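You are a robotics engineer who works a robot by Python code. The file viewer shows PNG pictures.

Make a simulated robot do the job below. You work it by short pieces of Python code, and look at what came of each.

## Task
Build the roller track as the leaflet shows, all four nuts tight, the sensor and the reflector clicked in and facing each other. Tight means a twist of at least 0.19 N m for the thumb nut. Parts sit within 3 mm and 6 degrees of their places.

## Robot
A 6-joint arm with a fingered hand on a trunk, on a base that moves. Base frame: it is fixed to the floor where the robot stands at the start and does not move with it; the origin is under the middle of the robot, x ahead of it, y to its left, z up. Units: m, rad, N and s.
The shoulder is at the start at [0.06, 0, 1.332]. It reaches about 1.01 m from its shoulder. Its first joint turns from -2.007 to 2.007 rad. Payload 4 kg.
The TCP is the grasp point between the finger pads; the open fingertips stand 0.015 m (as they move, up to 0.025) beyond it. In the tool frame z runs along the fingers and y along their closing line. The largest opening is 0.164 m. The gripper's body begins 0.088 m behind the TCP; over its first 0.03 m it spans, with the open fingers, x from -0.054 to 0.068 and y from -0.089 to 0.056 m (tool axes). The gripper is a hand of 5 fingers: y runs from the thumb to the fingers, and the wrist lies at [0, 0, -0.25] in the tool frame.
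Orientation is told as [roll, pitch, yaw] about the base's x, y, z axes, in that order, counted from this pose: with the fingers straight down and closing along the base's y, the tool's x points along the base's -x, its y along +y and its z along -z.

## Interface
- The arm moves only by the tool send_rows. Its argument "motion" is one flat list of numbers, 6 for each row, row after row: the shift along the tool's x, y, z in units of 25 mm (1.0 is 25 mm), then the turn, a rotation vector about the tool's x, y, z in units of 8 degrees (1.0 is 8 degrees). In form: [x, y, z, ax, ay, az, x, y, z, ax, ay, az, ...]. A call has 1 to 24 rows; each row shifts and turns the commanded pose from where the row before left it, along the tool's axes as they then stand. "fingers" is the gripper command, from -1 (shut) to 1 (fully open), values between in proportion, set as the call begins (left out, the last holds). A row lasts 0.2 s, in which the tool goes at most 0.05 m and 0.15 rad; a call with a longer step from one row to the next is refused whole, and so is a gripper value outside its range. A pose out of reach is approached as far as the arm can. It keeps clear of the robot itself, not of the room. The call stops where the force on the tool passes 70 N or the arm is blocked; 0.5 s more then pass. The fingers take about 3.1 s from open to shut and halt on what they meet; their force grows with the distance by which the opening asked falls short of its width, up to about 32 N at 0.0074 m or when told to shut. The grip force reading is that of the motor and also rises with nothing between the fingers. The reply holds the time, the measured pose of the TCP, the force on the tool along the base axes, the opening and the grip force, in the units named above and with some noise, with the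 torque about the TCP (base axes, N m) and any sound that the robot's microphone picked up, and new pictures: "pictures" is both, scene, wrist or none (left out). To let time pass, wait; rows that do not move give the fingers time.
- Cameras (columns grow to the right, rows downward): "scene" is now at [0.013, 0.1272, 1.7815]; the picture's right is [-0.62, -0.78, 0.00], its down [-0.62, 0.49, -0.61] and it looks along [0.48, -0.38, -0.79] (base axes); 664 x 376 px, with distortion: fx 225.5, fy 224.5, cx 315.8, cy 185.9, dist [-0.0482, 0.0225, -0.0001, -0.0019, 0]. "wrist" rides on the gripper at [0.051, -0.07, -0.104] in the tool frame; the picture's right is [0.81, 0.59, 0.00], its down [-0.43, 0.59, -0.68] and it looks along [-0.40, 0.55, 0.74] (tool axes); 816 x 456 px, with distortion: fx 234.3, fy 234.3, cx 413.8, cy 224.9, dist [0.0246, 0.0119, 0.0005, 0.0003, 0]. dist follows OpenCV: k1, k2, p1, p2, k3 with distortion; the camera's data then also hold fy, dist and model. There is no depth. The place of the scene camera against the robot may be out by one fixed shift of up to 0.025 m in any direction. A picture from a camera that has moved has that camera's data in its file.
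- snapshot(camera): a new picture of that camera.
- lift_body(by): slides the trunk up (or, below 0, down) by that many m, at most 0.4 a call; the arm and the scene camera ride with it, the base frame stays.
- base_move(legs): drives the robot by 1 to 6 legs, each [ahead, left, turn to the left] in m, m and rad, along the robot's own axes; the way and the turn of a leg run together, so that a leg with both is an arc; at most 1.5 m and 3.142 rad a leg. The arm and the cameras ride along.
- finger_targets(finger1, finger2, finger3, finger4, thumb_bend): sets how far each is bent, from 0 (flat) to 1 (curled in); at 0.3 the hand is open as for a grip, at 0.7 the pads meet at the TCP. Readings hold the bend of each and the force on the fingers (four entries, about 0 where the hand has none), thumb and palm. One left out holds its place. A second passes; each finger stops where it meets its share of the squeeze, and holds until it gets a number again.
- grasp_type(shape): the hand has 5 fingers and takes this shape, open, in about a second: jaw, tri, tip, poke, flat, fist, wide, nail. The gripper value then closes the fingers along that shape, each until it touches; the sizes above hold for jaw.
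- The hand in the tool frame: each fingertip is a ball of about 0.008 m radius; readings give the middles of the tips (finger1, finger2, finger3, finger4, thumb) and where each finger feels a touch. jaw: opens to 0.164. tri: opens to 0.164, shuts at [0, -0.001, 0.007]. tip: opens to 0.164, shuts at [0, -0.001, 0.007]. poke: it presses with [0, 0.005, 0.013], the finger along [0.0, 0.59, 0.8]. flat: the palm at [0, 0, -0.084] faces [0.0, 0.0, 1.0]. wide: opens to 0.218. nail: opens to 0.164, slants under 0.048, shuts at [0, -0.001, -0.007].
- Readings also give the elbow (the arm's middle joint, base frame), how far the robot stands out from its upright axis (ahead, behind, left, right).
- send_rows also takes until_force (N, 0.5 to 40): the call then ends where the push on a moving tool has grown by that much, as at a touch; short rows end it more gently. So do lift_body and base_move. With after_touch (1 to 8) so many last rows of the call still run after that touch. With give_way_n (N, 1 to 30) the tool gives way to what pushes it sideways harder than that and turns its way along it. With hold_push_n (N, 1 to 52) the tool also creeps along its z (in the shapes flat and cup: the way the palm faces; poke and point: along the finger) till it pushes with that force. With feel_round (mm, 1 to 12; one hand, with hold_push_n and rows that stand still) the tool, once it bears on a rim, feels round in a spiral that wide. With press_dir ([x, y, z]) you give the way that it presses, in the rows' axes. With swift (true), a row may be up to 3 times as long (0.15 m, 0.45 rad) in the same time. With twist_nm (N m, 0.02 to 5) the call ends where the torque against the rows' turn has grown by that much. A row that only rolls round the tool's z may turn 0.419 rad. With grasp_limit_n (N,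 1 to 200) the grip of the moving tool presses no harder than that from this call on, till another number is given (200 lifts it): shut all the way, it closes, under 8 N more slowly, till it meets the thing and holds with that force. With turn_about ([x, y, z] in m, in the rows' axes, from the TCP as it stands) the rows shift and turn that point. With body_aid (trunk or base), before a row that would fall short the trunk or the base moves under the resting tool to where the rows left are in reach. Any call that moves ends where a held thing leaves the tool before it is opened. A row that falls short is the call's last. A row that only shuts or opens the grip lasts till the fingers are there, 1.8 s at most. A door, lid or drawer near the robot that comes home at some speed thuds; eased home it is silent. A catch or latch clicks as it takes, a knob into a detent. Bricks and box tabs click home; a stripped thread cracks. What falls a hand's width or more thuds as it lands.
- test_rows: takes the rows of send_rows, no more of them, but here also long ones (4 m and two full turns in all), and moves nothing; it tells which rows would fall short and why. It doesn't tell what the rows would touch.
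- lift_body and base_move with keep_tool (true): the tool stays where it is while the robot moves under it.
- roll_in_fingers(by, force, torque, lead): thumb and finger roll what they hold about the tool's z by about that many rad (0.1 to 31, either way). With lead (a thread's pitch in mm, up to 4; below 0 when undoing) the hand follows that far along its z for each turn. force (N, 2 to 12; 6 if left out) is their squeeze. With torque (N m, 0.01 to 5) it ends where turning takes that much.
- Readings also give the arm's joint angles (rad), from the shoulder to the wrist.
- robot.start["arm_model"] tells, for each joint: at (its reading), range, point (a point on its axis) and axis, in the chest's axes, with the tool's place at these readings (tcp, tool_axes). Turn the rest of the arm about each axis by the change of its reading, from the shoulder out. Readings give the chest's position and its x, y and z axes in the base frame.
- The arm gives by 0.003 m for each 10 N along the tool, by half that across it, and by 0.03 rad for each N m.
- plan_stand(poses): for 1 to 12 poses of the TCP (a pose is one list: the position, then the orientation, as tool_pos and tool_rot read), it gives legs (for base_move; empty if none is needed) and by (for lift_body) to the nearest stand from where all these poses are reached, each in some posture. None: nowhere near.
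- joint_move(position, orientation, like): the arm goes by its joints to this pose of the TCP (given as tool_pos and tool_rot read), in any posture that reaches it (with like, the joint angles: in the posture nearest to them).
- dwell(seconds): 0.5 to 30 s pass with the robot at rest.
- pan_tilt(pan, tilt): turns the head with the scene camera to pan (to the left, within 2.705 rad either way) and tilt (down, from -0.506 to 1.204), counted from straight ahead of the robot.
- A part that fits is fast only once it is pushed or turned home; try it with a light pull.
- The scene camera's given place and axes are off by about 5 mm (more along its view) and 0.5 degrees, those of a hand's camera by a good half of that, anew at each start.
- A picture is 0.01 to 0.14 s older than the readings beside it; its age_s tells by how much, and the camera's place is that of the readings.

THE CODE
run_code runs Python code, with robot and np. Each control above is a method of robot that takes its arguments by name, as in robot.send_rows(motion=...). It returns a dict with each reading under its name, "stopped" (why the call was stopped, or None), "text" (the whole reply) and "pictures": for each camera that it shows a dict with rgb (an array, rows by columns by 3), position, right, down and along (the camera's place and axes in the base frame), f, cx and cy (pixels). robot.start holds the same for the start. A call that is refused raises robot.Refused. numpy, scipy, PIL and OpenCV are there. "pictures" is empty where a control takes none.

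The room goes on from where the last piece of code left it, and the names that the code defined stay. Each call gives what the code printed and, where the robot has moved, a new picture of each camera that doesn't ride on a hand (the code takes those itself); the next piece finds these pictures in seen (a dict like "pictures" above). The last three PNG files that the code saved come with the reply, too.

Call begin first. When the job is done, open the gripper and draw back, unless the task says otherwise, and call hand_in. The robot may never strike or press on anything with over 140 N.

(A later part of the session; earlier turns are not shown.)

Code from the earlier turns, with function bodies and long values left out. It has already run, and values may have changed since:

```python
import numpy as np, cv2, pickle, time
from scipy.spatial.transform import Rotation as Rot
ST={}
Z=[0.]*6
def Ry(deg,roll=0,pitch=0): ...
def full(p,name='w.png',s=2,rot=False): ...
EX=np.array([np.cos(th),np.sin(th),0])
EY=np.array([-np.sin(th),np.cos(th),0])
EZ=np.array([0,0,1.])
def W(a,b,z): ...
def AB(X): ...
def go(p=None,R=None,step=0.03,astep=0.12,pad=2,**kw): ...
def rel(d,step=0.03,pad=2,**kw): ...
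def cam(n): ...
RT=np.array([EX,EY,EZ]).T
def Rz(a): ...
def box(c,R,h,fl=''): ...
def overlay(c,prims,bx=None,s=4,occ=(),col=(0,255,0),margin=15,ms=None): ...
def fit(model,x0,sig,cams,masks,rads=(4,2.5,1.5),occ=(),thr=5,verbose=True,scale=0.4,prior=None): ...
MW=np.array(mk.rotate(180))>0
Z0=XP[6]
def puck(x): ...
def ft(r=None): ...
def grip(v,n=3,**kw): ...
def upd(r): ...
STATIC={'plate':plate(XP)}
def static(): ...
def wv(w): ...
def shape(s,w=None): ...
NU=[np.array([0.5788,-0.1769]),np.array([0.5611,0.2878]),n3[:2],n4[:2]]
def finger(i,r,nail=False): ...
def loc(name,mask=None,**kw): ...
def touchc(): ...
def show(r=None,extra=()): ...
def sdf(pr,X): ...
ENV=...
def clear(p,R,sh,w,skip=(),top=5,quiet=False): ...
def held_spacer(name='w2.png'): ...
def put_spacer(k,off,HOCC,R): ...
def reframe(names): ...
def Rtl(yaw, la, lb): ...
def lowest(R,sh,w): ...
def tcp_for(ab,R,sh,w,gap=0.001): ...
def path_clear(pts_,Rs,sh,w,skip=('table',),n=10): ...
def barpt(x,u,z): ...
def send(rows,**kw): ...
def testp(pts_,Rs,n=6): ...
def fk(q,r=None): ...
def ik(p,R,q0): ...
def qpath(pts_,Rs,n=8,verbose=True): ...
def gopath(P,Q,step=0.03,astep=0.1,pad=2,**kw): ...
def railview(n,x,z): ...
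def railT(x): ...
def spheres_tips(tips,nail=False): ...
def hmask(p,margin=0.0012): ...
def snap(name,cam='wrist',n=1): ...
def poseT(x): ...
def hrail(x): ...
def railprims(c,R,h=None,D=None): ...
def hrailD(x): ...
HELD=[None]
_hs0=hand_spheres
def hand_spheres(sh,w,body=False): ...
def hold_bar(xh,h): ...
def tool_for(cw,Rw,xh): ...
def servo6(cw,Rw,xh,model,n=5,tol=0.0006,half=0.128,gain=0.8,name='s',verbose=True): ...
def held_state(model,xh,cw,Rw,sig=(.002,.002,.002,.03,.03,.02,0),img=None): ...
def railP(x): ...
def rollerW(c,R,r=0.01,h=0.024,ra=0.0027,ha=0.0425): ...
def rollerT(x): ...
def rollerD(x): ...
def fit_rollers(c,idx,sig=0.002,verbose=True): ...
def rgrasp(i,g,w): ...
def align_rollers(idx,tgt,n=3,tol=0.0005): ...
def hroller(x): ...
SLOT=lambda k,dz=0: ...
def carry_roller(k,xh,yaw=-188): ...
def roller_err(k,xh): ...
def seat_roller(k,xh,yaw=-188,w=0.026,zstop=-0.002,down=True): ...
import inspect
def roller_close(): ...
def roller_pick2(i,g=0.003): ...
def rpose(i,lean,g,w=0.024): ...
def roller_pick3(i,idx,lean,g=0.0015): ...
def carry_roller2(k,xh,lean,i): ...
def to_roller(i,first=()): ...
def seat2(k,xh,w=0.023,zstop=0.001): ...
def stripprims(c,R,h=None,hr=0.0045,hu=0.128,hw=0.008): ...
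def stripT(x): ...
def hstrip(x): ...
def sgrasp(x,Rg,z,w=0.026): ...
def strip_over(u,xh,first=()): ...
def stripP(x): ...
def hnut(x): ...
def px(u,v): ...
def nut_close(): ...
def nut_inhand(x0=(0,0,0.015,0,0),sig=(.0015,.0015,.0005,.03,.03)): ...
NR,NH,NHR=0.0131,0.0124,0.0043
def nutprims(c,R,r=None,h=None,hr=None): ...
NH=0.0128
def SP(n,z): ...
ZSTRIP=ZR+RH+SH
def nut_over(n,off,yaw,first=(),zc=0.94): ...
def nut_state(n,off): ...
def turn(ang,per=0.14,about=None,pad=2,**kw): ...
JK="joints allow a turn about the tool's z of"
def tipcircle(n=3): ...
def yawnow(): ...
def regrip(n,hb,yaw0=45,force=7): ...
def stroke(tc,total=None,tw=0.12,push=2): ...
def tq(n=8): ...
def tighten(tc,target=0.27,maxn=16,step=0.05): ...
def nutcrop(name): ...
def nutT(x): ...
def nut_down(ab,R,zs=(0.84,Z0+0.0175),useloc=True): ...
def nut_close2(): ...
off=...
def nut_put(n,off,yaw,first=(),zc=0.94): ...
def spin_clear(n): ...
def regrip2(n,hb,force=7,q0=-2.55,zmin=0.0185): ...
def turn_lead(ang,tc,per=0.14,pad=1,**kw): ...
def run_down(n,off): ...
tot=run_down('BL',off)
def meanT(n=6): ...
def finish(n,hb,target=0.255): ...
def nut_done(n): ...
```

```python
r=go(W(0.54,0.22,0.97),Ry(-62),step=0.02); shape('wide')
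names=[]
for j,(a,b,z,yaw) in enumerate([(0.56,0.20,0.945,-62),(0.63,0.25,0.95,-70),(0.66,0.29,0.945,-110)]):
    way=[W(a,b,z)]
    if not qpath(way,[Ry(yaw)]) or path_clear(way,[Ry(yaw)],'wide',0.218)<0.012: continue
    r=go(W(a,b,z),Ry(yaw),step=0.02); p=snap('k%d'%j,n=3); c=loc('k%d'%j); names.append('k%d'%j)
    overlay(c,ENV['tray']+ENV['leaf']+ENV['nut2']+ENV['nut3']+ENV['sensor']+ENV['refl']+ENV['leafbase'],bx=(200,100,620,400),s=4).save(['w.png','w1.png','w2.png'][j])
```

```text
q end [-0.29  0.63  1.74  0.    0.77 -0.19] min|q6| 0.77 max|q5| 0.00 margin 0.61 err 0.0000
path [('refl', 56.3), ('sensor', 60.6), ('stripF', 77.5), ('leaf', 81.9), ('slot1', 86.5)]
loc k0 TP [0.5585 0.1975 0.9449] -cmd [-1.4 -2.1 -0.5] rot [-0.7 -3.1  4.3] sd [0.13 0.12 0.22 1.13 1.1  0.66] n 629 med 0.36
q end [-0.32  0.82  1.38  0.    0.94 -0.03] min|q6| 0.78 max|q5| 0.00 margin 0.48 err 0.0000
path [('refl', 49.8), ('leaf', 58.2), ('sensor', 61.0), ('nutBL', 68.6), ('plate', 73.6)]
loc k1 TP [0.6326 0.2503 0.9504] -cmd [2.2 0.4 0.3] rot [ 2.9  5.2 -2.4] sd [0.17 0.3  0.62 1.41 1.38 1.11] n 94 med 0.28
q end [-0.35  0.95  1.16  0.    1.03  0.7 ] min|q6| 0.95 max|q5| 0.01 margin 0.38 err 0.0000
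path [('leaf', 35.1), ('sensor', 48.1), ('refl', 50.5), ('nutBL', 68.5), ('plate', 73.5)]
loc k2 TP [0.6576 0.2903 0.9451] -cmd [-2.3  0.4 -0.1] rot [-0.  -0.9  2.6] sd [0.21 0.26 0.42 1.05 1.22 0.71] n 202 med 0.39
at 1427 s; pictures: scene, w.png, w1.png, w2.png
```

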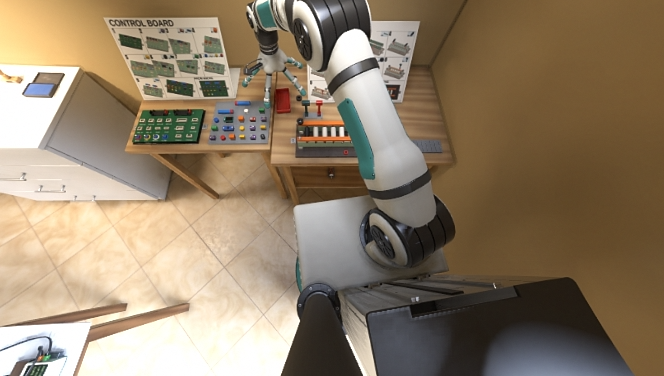

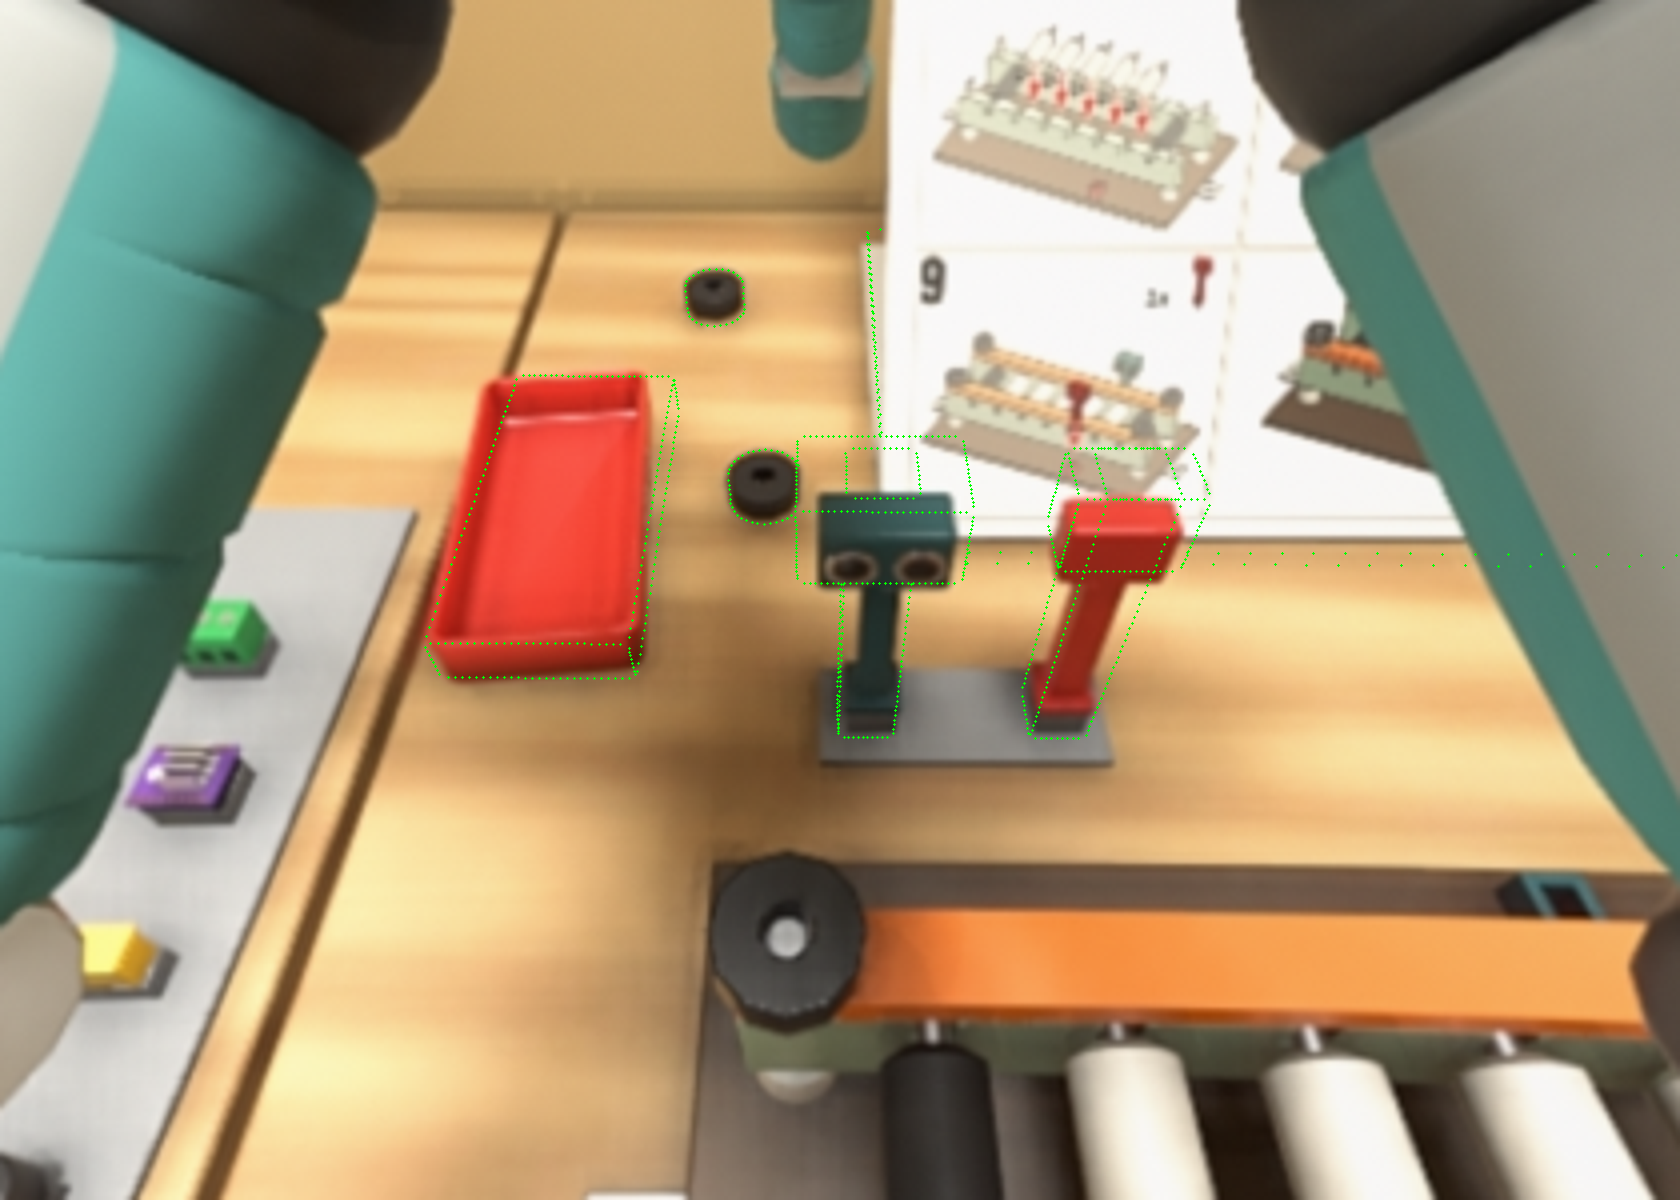

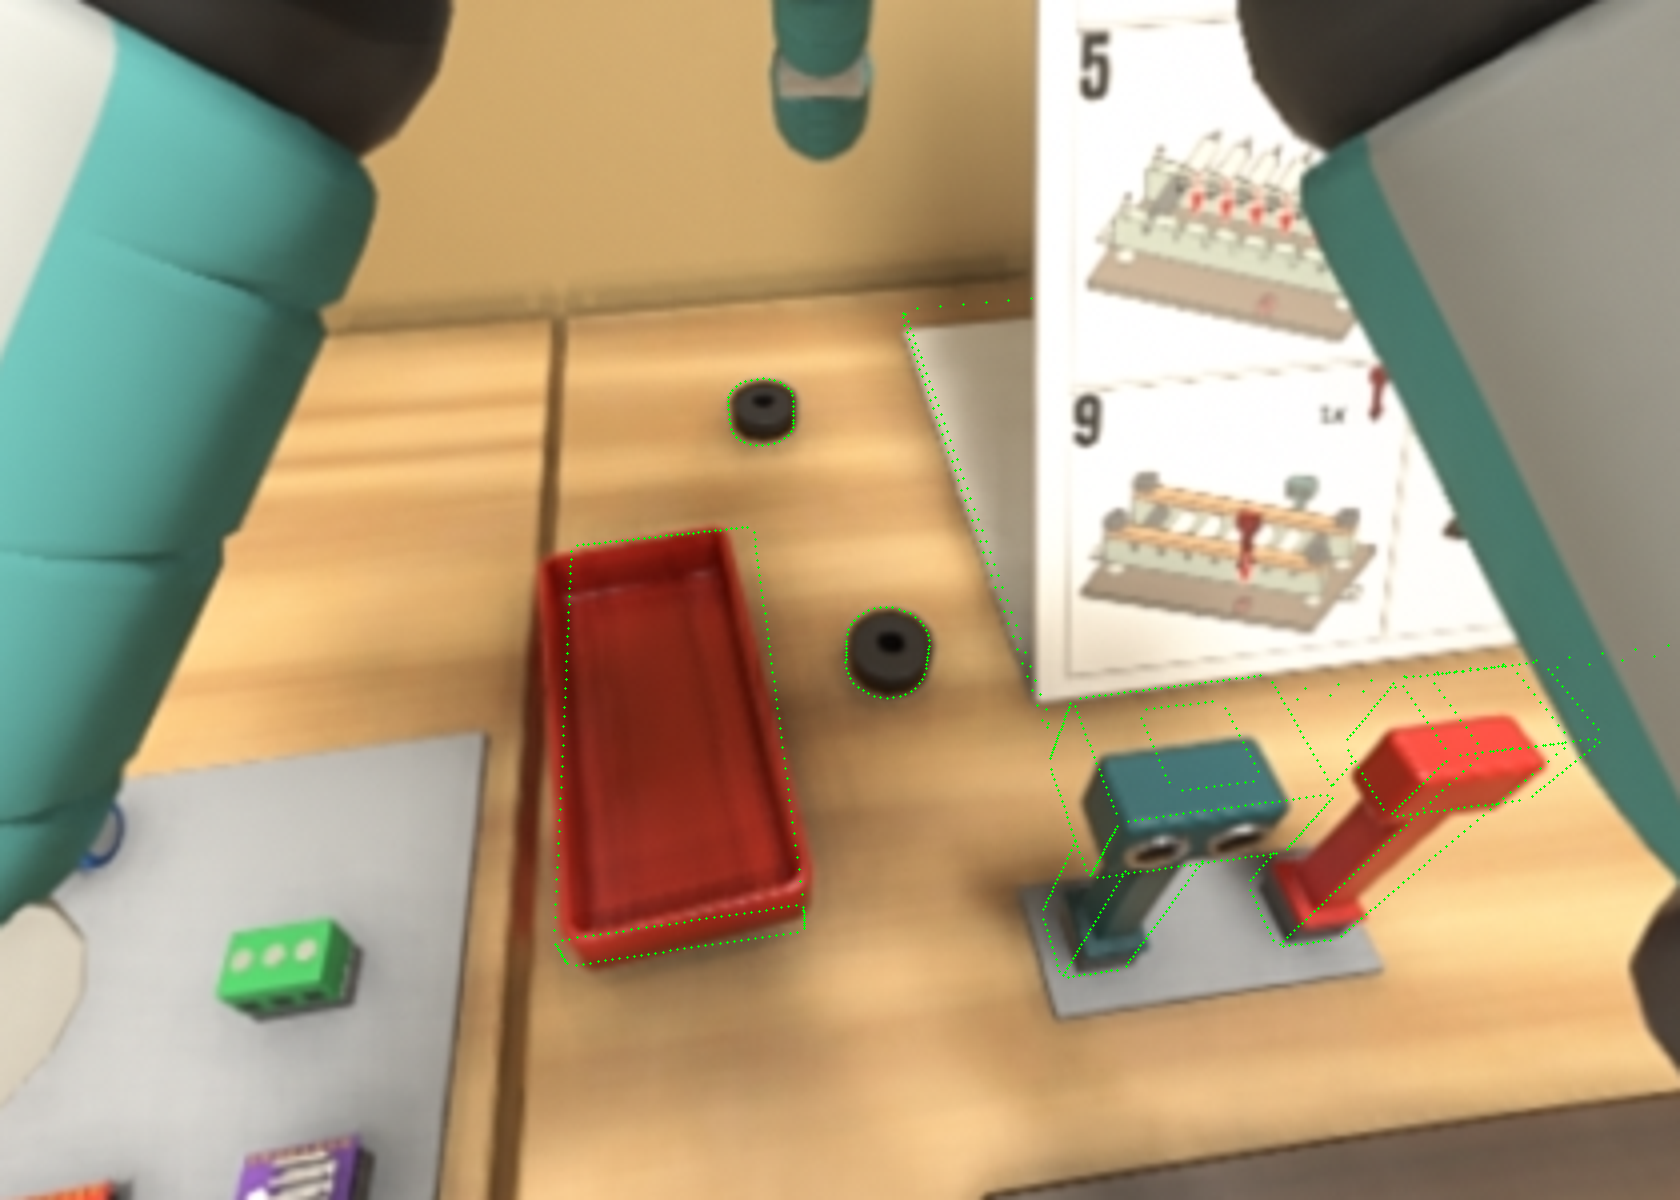

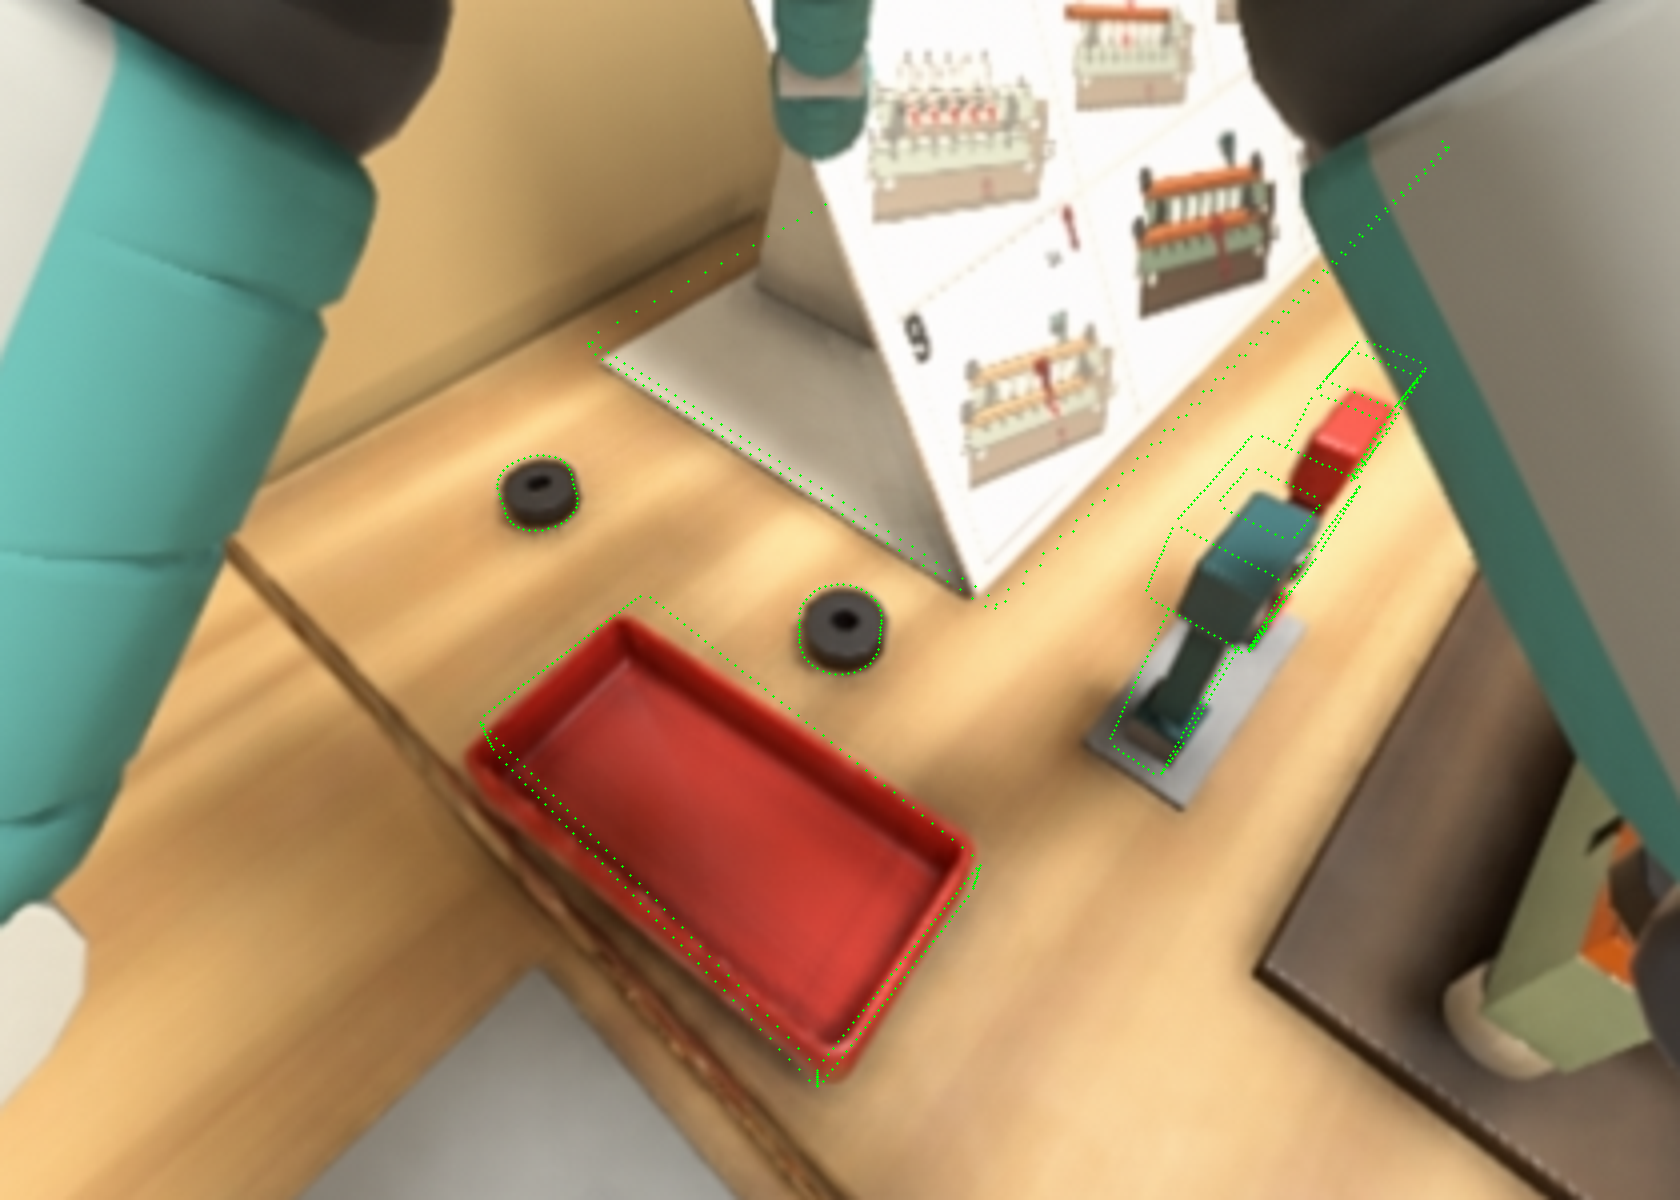

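```python
cs=[cam(n) for n in names]; ms=[MW]*3
trayM=lambda x:[box(W(x[0],x[1],Z0+x[5]/2),RT@Rz(x[2]),[x[3],x[4],x[5]/2],'s')]
xt=fit(trayM,[0.70,0.289,0.08,0.063,0.031,0.019],[.003,.003,.03,.002,.002,.002],cs,ms,rads=(5,3,2),thr=4)
def postM(x):
    # a,b,yaw, head half a, half b, head bottom z, head top z, stem half
    R=RT@Rz(x[2]); P=lambda z: W(x[0],x[1],z)
    return [box(P((x[5]+x[6])/2),R,[x[3],x[4],(x[6]-x[5])/2],'s'),box(P((0.82+x[5])/2),R,[x[7],x[7],(x[5]-0.82)/2],'sTb')]
xse=fit(postM,[0.6235,0.183,0,0.008,0.015,0.873,0.891,0.0045],[.002,.002,.03,.002,.002,.003,.003,.001],cs,ms,rads=(5,3,2),thr=4)
xre=fit(postM,[0.6235,0.127,0,0.005,0.012,0.873,0.891,0.0045],[.002,.002,.03,.002,.002,.003,.003,.001],cs,ms,rads=(5,3,2),thr=4,occ=postM(xse))
xn2=fit(nutT,[*NU[2],NR,NH,NHR],[.002,.002,0,.001,0],cs,ms,rads=(3,2,1.5),thr=4)
xn3=fit(nutT,[*NU[3],NR,NH,NHR],[.002,.002,0,.001,0],cs,ms,rads=(3,2,1.5),thr=4)
for j in range(3): overlay(cs[j],trayM(xt)+postM(xse)+postM(xre)+nutT(xn2),bx=(290,190,590,380),s=5.5).save(['w.png','w1.png','w2.png'][j])
```

```text
fit [0.6984 0.2884 0.1018 0.0612 0.0304 0.0199] sd(mm) [0.17 0.07 1.93 0.17 0.09 0.31] n 425 med 0.32
fit [0.6233 0.1825 0.0072 0.0073 0.0154 0.8713 0.8894 0.0046] sd(mm) [0.08 0.09 7.27 0.1  0.12 0.32 0.24 0.06] n 297 med 0.19
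fit [0.6235 0.1286 0.0073 0.0055 0.0122 0.871  0.889  0.0046] sd(mm) [ 0.1   0.12 10.8   0.11  0.13  0.34  0.32  0.05] n 222 med 0.13
fit [0.7132 0.2173 0.0131 0.0131 0.0043] sd(mm) [0.22 0.13 0.   0.31 0.  ] n 192 med 0.3
fit [0.8324 0.2441 0.0131 0.0128 0.0043] sd(mm) [0.48 0.18 0.   0.41 0.  ] n 159 med 0.29
at 1427 s; pictures: w.png, w1.png, w2.png
```

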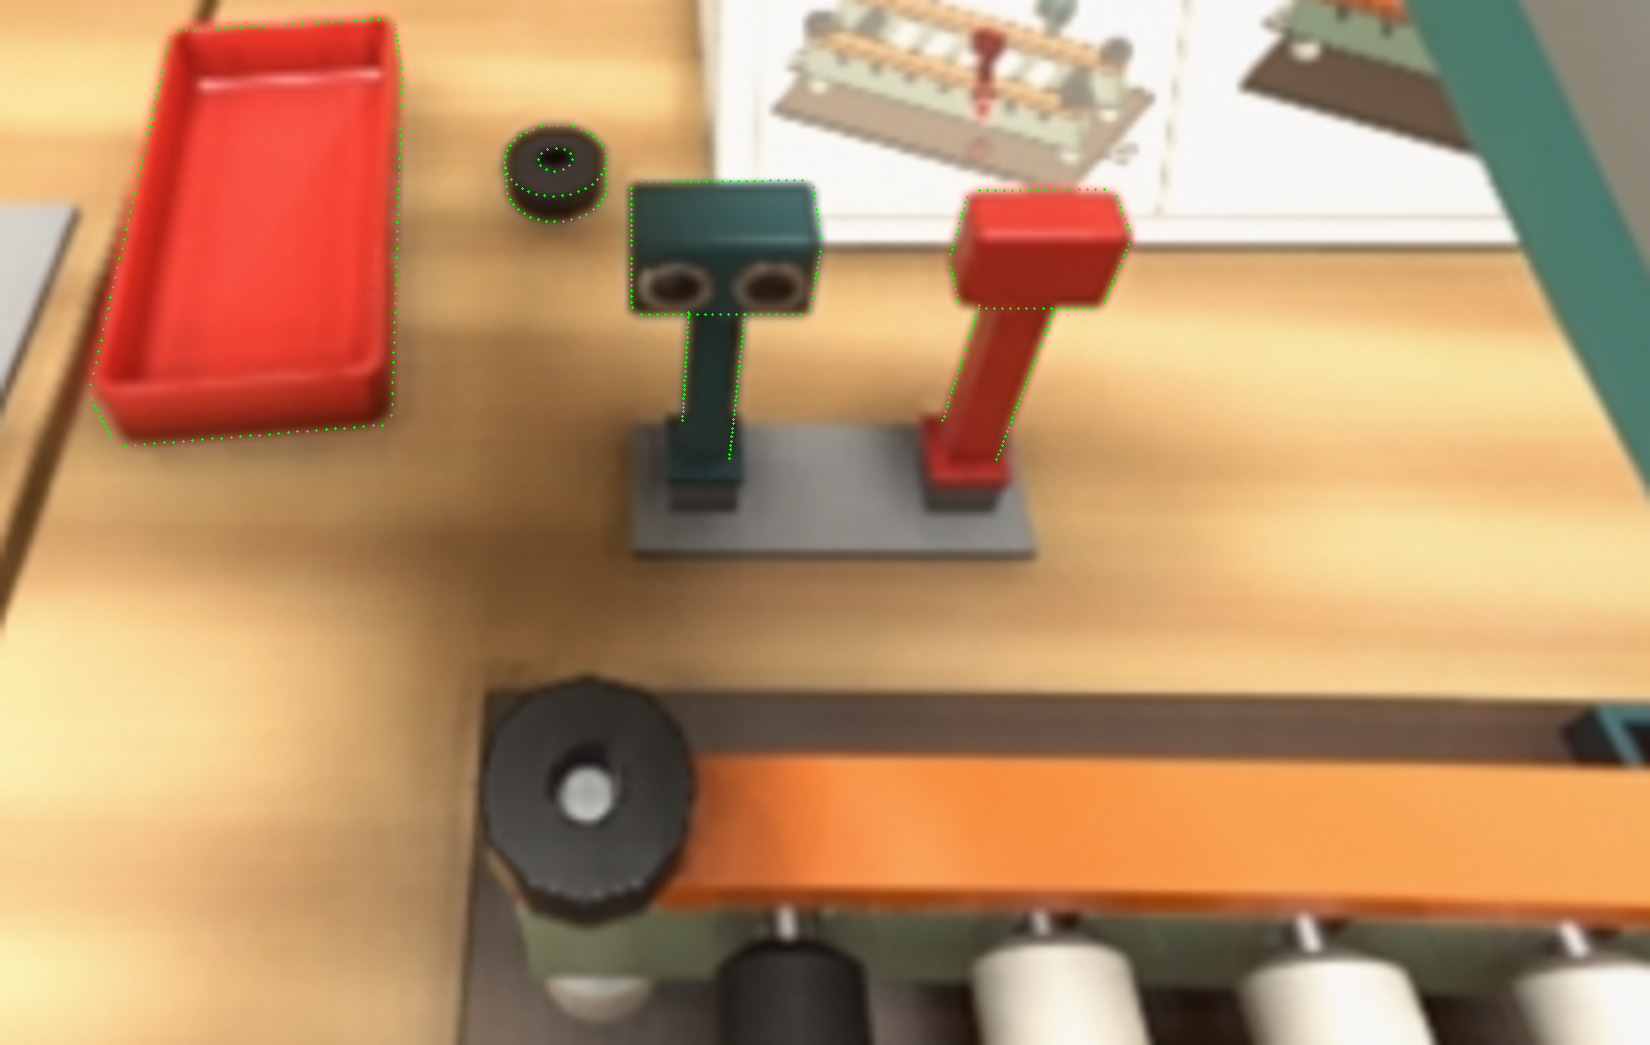

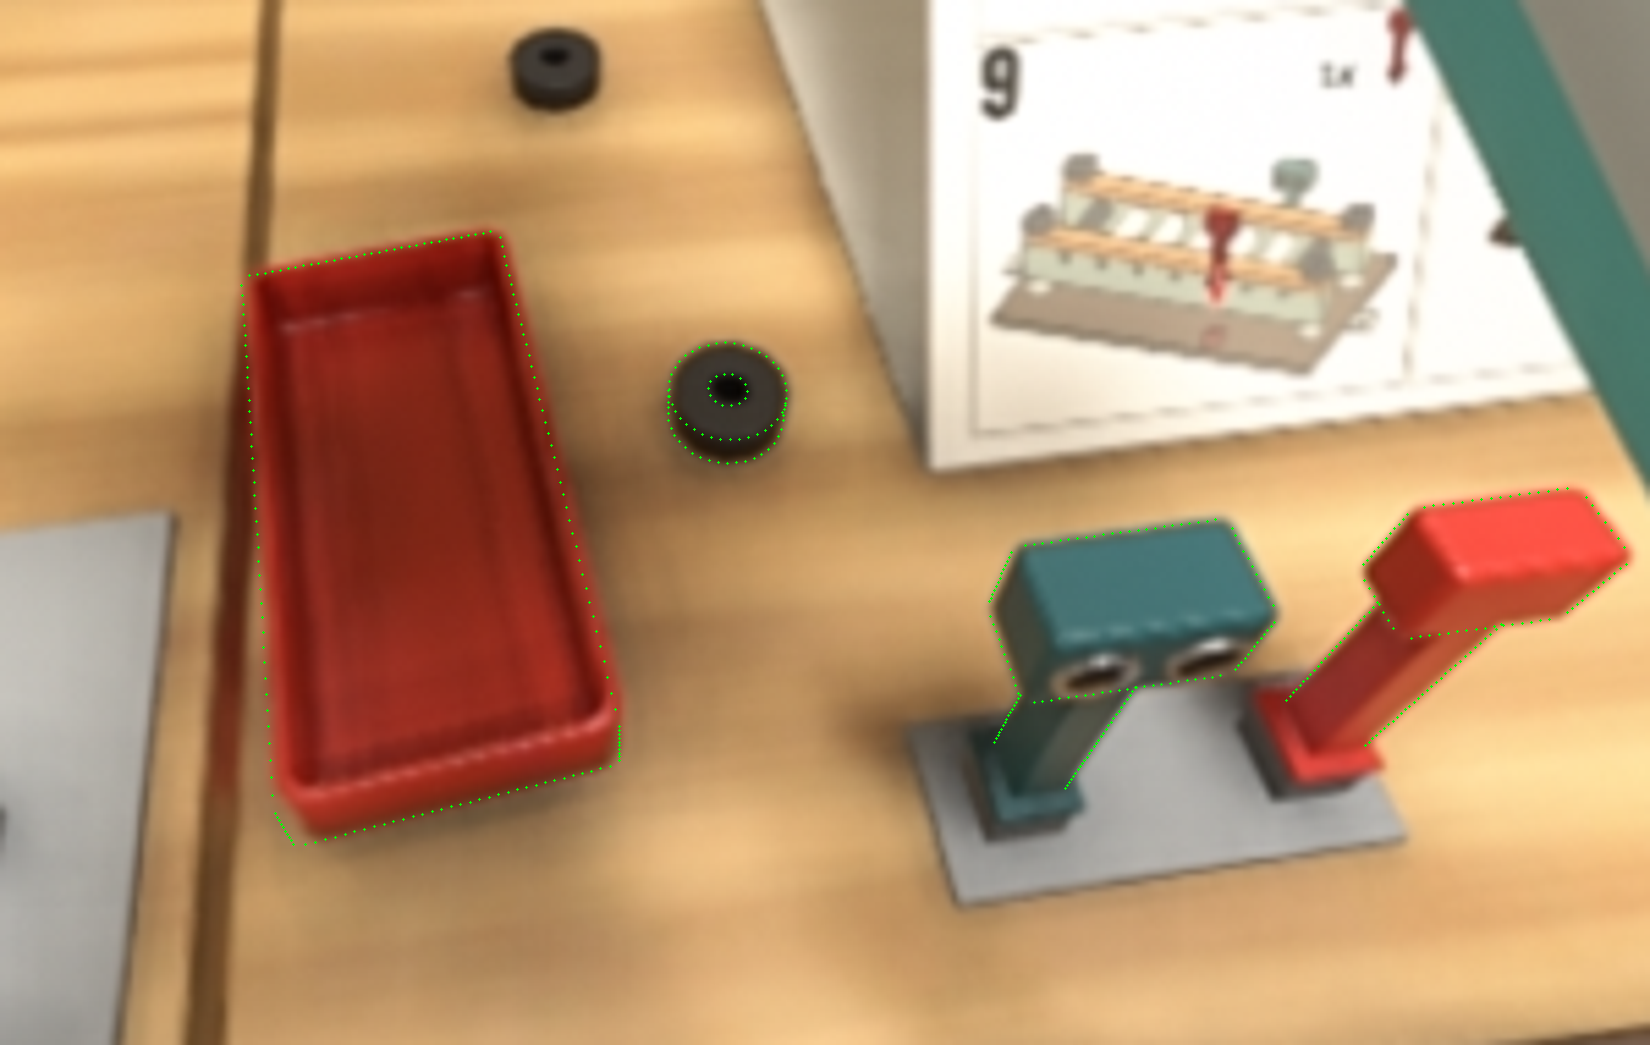

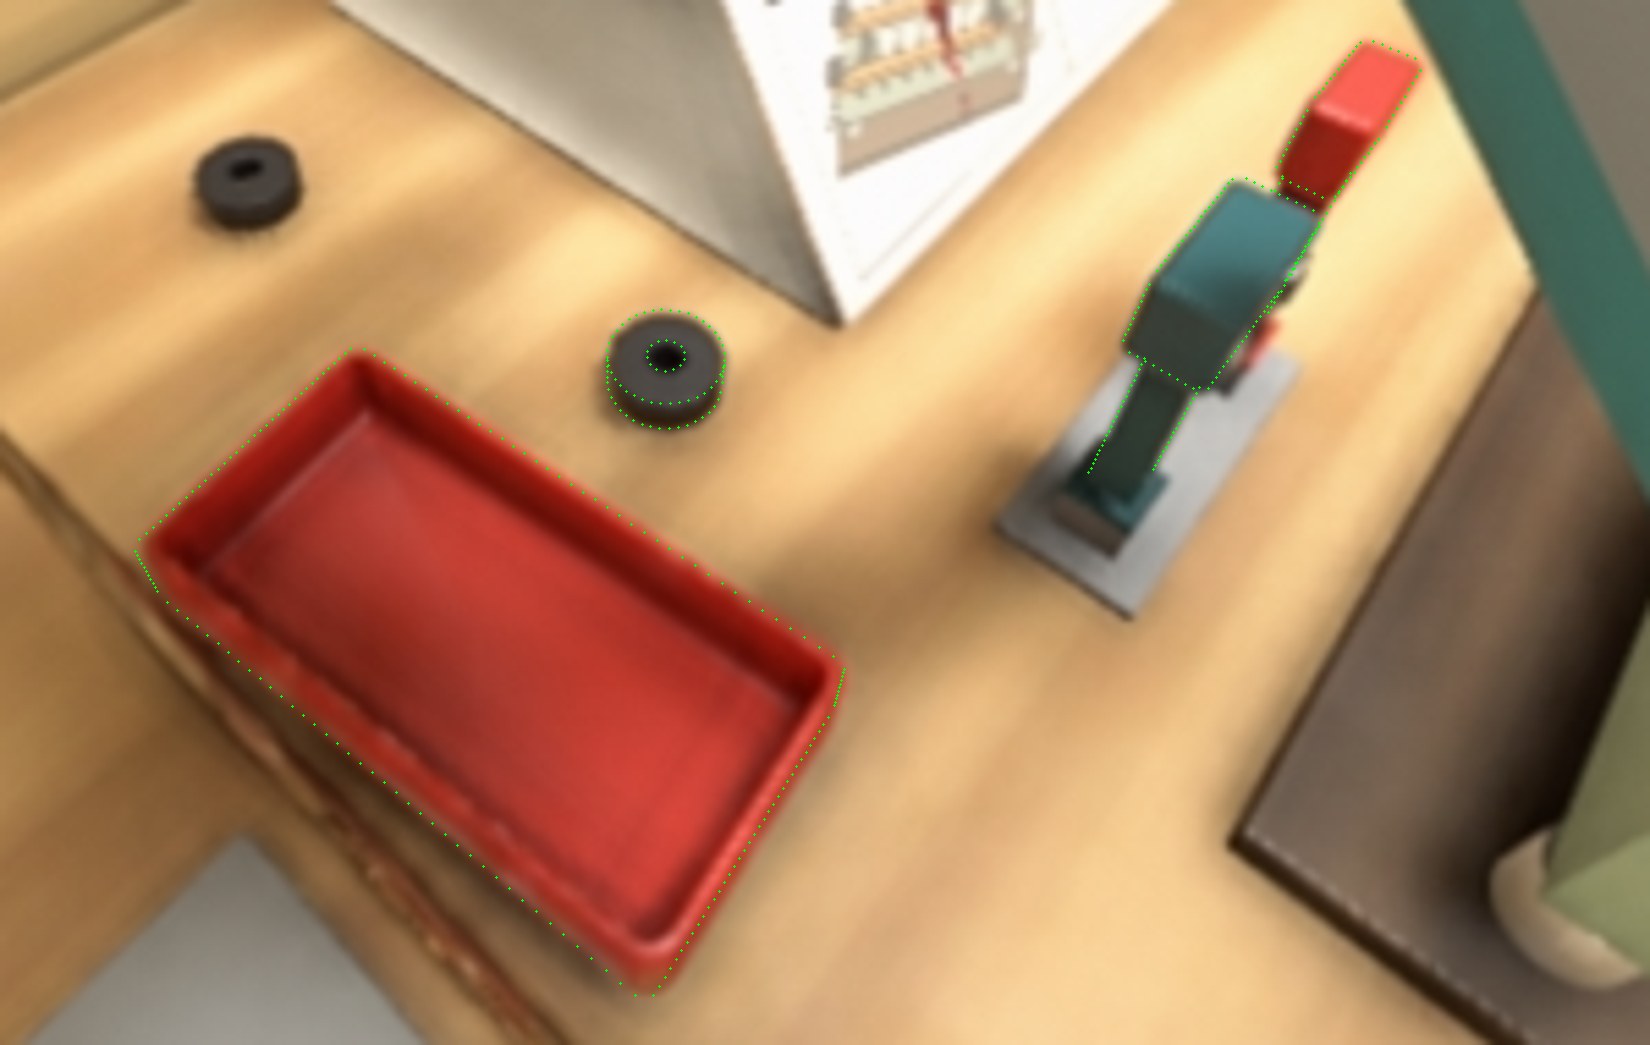

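```python
ENV['tray']=trayM(xt); ENV['sensor']=postM(xse)+[box(W(xse[0]-0.008,xse[1],0.880),RT,[0.002,0.013,0.005],'s')]; ENV['refl']=postM(xre)
ENV['holder']=[box(W(0.6235,0.1555,0.802),RT,[0.017,0.041,0.002],'s')]
NU[2]=xn2[:2].copy(); NU[3]=xn3[:2].copy(); ENV['nut2']=puck([*NU[2],0.013,0.013]); ENV['nut3']=puck([*NU[3],0.013,0.013])
print(ENV['leaf'])
def leafM(x):
    up=EX*np.sin(x[2])+EZ*np.cos(x[2]); n=EX*np.cos(x[2])-EZ*np.sin(x[2]); R=np.c_[n,EY,up]
    return [box(W(x[0],x[1]-0.2085,0.803)+up*0.153+n*0.001,R,[0.001,0.2085,0.153],'')]
xl=fit(leafM,[0.692,0.173,np.arctan2(0.151,0.265)],[.003,.002,.02],cs,ms,rads=(4,2,1.5),thr=4,occ=ENV['sensor']+ENV['refl'])
overlay(cs[2],leafM(xl),bx=(200,60,620,360),s=3.5).save('w1.png')
ENV['leaf']=leafM(xl)
ENV['leafbase']=[box(W(0.787,-0.036,0.802),RT,[0.095,0.21,0.0015],'s')]
res=[]
for w in (0.032,):
  for yaw in range(-250,60,4):
    for la,lb in [(0,0),(-4,0),(-8,0),(0,4),(-4,4),(0,8),(-6,6)]:
        Rg=Rot.from_rotvec(EY*np.radians(la)-EX*np.radians(lb)).as_matrix()@Ry(yaw)
        pg=tcp_for(NU[2],Rg,'jaw',w,gap=0.0005)
        o=clear(pg,Rg,'jaw',w,quiet=True,top=3,skip=['table','nut2']+list(STATIC))
        res.append((o[0][1],yaw,la,lb,[(k,round(float(v)*1000,1)) for k,v in o]))
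res.sort(key=lambda t:-t[0])
for q in res[:12]: print(q[1:])
print('upright'); 
for q in [q for q in res if q[2]==0 and q[3]==0][:6]: print(q[1:])
```

```text
[('box', array([ 0.7551, -0.142 ,  0.9355]), array([[-0.8604, -0.1392,  0.4903],
       [ 0.1209, -0.9903, -0.0689],
       [ 0.4951, -0.    ,  0.8688]]), array([0.002 , 0.209 , 0.1545]), 'O')]
fit [0.6924 0.1764 0.4943] sd(mm) [0.18 0.17 3.07] n 186 med 0.48
(-242, -8, 0, [('leaf', -1.9), ('tray', -1.3), ('leafbase', 12.5)])
(-170, -8, 0, [('leaf', -1.9), ('tray', -1.3), ('leafbase', 12.5)])
(-98, -8, 0, [('leaf', -1.9), ('tray', -1.3), ('leafbase', 12.5)])
(-26, -8, 0, [('leaf', -1.9), ('tray', -1.3), ('sensor', 8.6)])
(46, -8, 0, [('leaf', -1.9), ('tray', -1.3), ('leafbase', 12.5)])
(-174, -4, 0, [('leaf', -2.1), ('tray', -2.0), ('leafbase', 12.3)])
(-246, -4, 0, [('leaf', -2.1), ('tray', -2.0), ('leafbase', 12.3)])
(-102, -4, 0, [('leaf', -2.1), ('tray', -2.0), ('leafbase', 12.3)])
(-30, -4, 0, [('leaf', -2.1), ('tray', -2.0), ('leafbase', 12.3)])
(42, -4, 0, [('leaf', -2.1), ('tray', -2.0), ('leafbase', 12.3)])
(-246, 0, 0, [('tray', -2.7), ('leaf', -1.6), ('leafbase', 11.7)])
(-174, 0, 0, [('tray', -2.7), ('leaf', -1.6), ('leafbase', 11.7)])
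upright
(-246, 0, 0, [('tray', -2.7), ('leaf', -1.6), ('leafbase', 11.7)])
(-174, 0, 0, [('tray', -2.7), ('leaf', -1.6), ('leafbase', 11.7)])
(-102, 0, 0, [('tray', -2.7), ('leaf', -1.6), ('leafbase', 11.7)])
(-30, 0, 0, [('tray', -2.7), ('leaf', -1.6), ('leafbase', 11.7)])
(42, 0, 0, [('tray', -2.7), ('leaf', -1.6), ('leafbase', 11.7)])
(-178, 0, 0, [('leaf', -3.7), ('tray', -2.9), ('leafbase', 12.4)])
at 1427 s; pictures: w1.png
```

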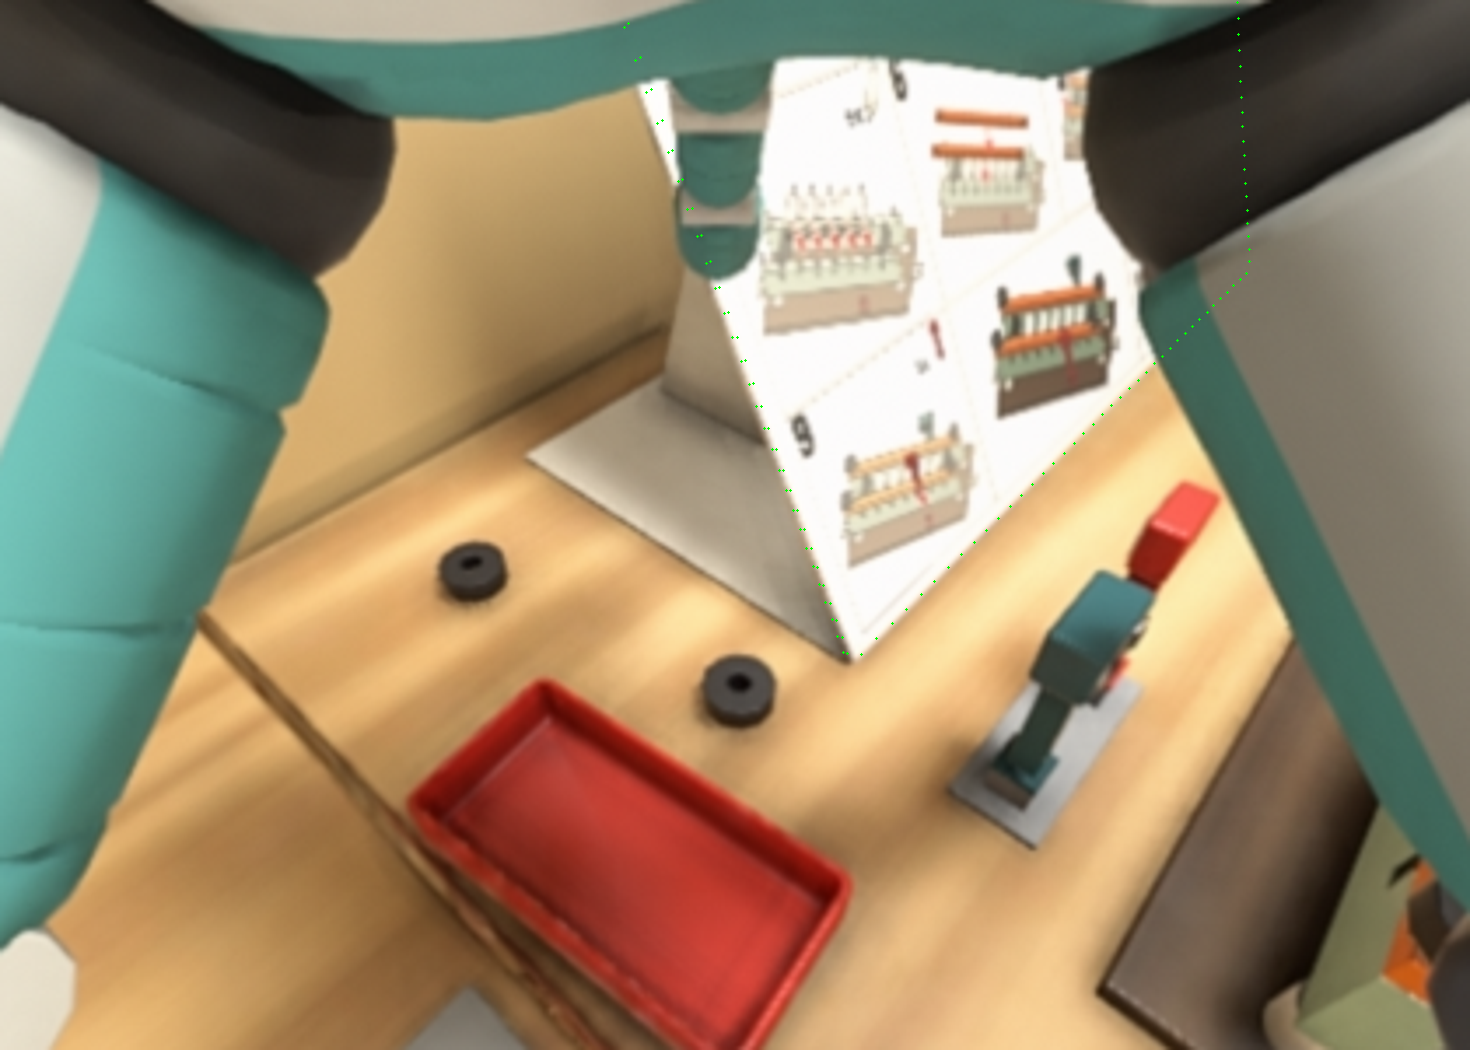

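```python
r=go(W(0.64,0.27,0.95),Ry(-100),step=0.02)
shape('jaw',0.033); ft()
for b in (0.8,0.9,1.0):
    r=upd(robot.finger_targets(finger1=b)); send([Z]*8); ft(); print(ST['r']['finger forces'])
p=snap('s',n=2); full(p).save('w1.png')
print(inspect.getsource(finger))
```

```text
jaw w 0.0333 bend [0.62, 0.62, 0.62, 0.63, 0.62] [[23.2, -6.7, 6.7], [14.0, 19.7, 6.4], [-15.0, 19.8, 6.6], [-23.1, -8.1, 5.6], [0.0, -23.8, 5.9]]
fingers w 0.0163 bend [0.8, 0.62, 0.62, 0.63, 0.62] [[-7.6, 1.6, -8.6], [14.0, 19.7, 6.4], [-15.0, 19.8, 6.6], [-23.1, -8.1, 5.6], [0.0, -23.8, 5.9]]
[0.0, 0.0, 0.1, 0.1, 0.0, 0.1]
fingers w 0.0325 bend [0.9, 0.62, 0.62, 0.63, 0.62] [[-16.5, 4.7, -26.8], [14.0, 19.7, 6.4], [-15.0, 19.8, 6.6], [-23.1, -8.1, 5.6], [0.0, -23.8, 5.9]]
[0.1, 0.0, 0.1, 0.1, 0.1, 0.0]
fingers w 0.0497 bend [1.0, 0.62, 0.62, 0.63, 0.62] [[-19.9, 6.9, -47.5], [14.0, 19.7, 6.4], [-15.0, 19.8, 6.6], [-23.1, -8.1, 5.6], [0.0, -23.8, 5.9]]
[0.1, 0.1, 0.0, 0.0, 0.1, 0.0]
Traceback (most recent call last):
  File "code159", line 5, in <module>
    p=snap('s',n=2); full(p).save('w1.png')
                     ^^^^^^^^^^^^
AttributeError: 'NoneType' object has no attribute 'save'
at 1443 s; pictures: scene, w.png
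```

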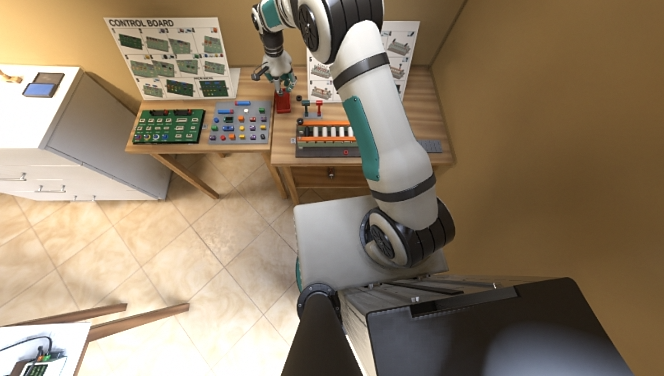

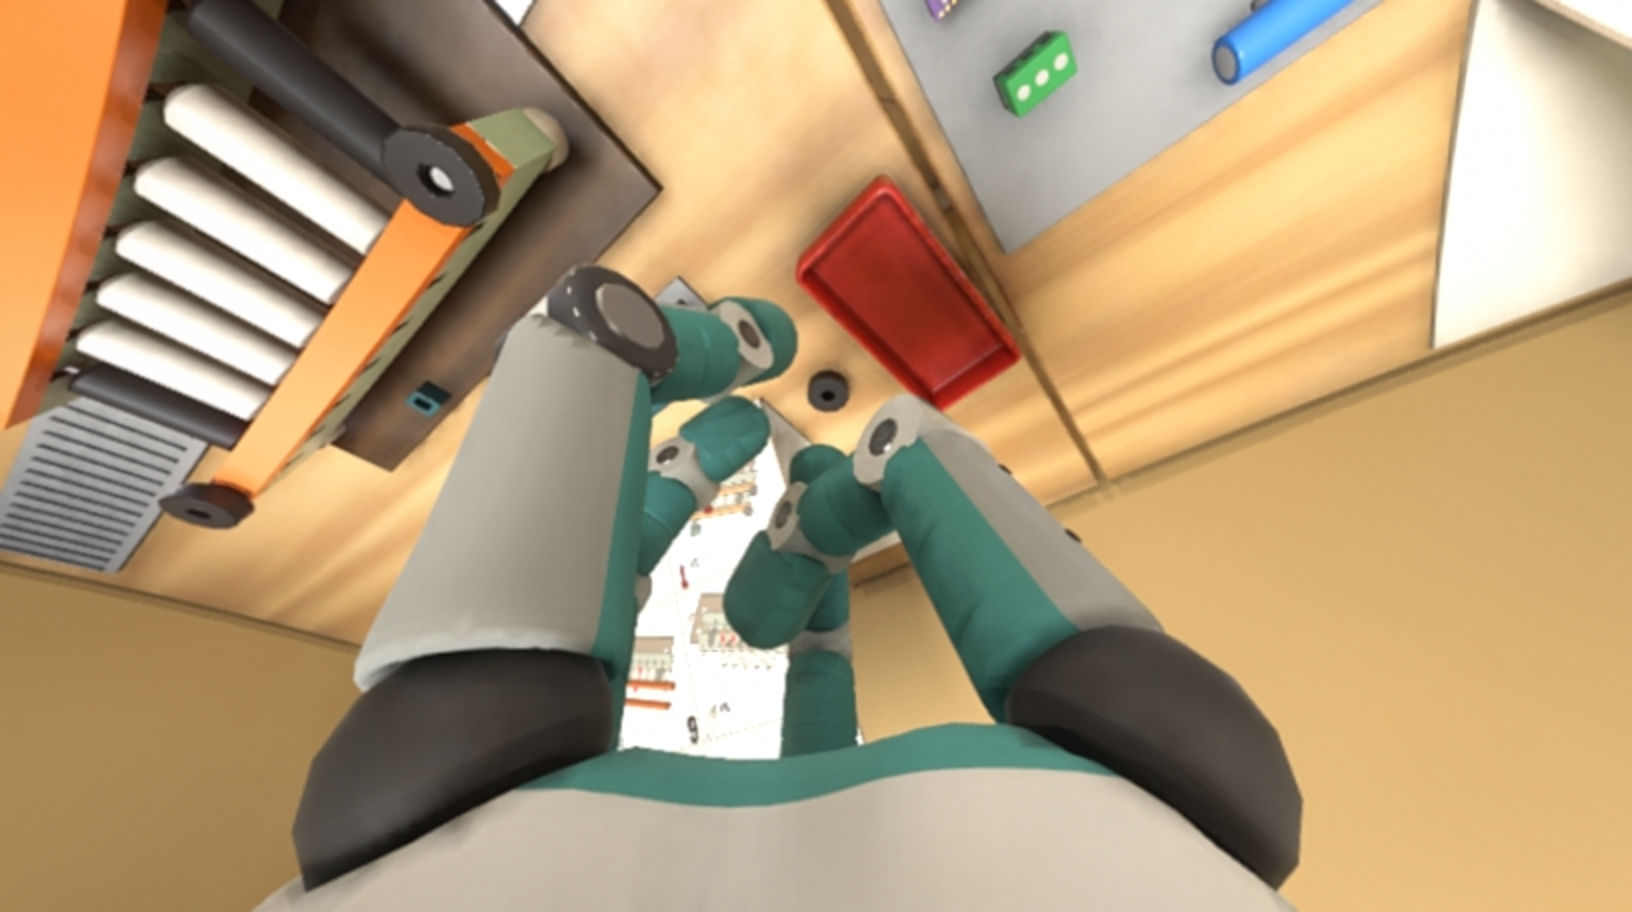

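```python
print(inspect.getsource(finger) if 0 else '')
def clear4(p,R,w,top=4,skip=('table','nut2')):
    C,Rr=_hs0('jaw',w,True); C=C.copy(); 
    d=np.array([0.951,-0.309]); 
    J=[np.r_[d*0.042,-0.09],np.r_[d*0.03,-0.022],np.r_[d*0.0,-0.028],np.r_[d*-0.021,-0.047]]
    C1=np.array([J[k]*(1-u)+J[k+1]*u for k in range(3) for u in np.linspace(0,1,10)])
    C=np.r_[C1,C[30:]]; Rr=np.r_[np.full(30,0.0105),Rr[30:]]
    X=p+C@R.T; out={}
    for k,prs in list(ENV.items())+list(STATIC.items()):
        if k in skip: continue
        out[k]=min((sdf(pr,X)-Rr).min() for pr in prs)
    return [(k,round(float(v)*1000,1)) for k,v in sorted(out.items(),key=lambda t:t[1])[:top]]
C,Rr=_hs0('jaw',0.033,True); print(C[[0,13,21,29,30,59]],len(C))
res=[]
for yaw in range(-120,-84,3):
    for la,lb in [(0,0),(-3,0),(-6,0),(0,3),(-3,3),(0,6),(-3,6),(-6,3),(-6,6)]:
        Rg=Rot.from_rotvec(EY*np.radians(la)-EX*np.radians(lb)).as_matrix()@Ry(yaw)
        pg=tcp_for(NU[2],Rg,'jaw',0.033,gap=0.0005)
        o=clear4(pg,Rg,0.033,skip=['table','nut2']+list(STATIC)); res.append((o[0][1],yaw,la,lb,o))
res.sort(key=lambda t:-t[0])
for q in res[:8]: print(q[1:])
for ll in [(0,0),(0,3),(-3,3)]: print([q for q in res if q[2:4]==ll][0][1:])
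```

```text
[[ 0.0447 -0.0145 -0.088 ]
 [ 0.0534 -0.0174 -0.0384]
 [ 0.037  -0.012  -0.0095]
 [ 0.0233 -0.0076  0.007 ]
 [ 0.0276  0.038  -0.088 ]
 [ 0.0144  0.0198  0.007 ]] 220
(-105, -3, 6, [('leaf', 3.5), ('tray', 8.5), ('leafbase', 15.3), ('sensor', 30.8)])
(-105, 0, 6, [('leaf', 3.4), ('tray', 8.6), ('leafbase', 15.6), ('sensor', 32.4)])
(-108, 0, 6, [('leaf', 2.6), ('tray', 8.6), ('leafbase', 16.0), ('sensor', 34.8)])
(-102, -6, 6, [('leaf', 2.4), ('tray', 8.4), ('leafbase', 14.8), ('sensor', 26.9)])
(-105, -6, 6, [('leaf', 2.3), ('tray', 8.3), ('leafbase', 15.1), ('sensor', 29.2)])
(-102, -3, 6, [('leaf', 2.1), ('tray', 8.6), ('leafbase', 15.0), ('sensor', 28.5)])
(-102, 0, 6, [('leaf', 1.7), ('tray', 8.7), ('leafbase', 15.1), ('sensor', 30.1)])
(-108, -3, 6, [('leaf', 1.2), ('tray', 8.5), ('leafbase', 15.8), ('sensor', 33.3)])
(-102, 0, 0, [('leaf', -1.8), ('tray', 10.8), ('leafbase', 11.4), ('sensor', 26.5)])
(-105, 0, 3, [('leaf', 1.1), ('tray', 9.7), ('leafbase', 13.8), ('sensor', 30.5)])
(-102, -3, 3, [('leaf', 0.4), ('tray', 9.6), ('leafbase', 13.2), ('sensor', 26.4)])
at 1443 s; pictures: none, as the robot has not moved
```

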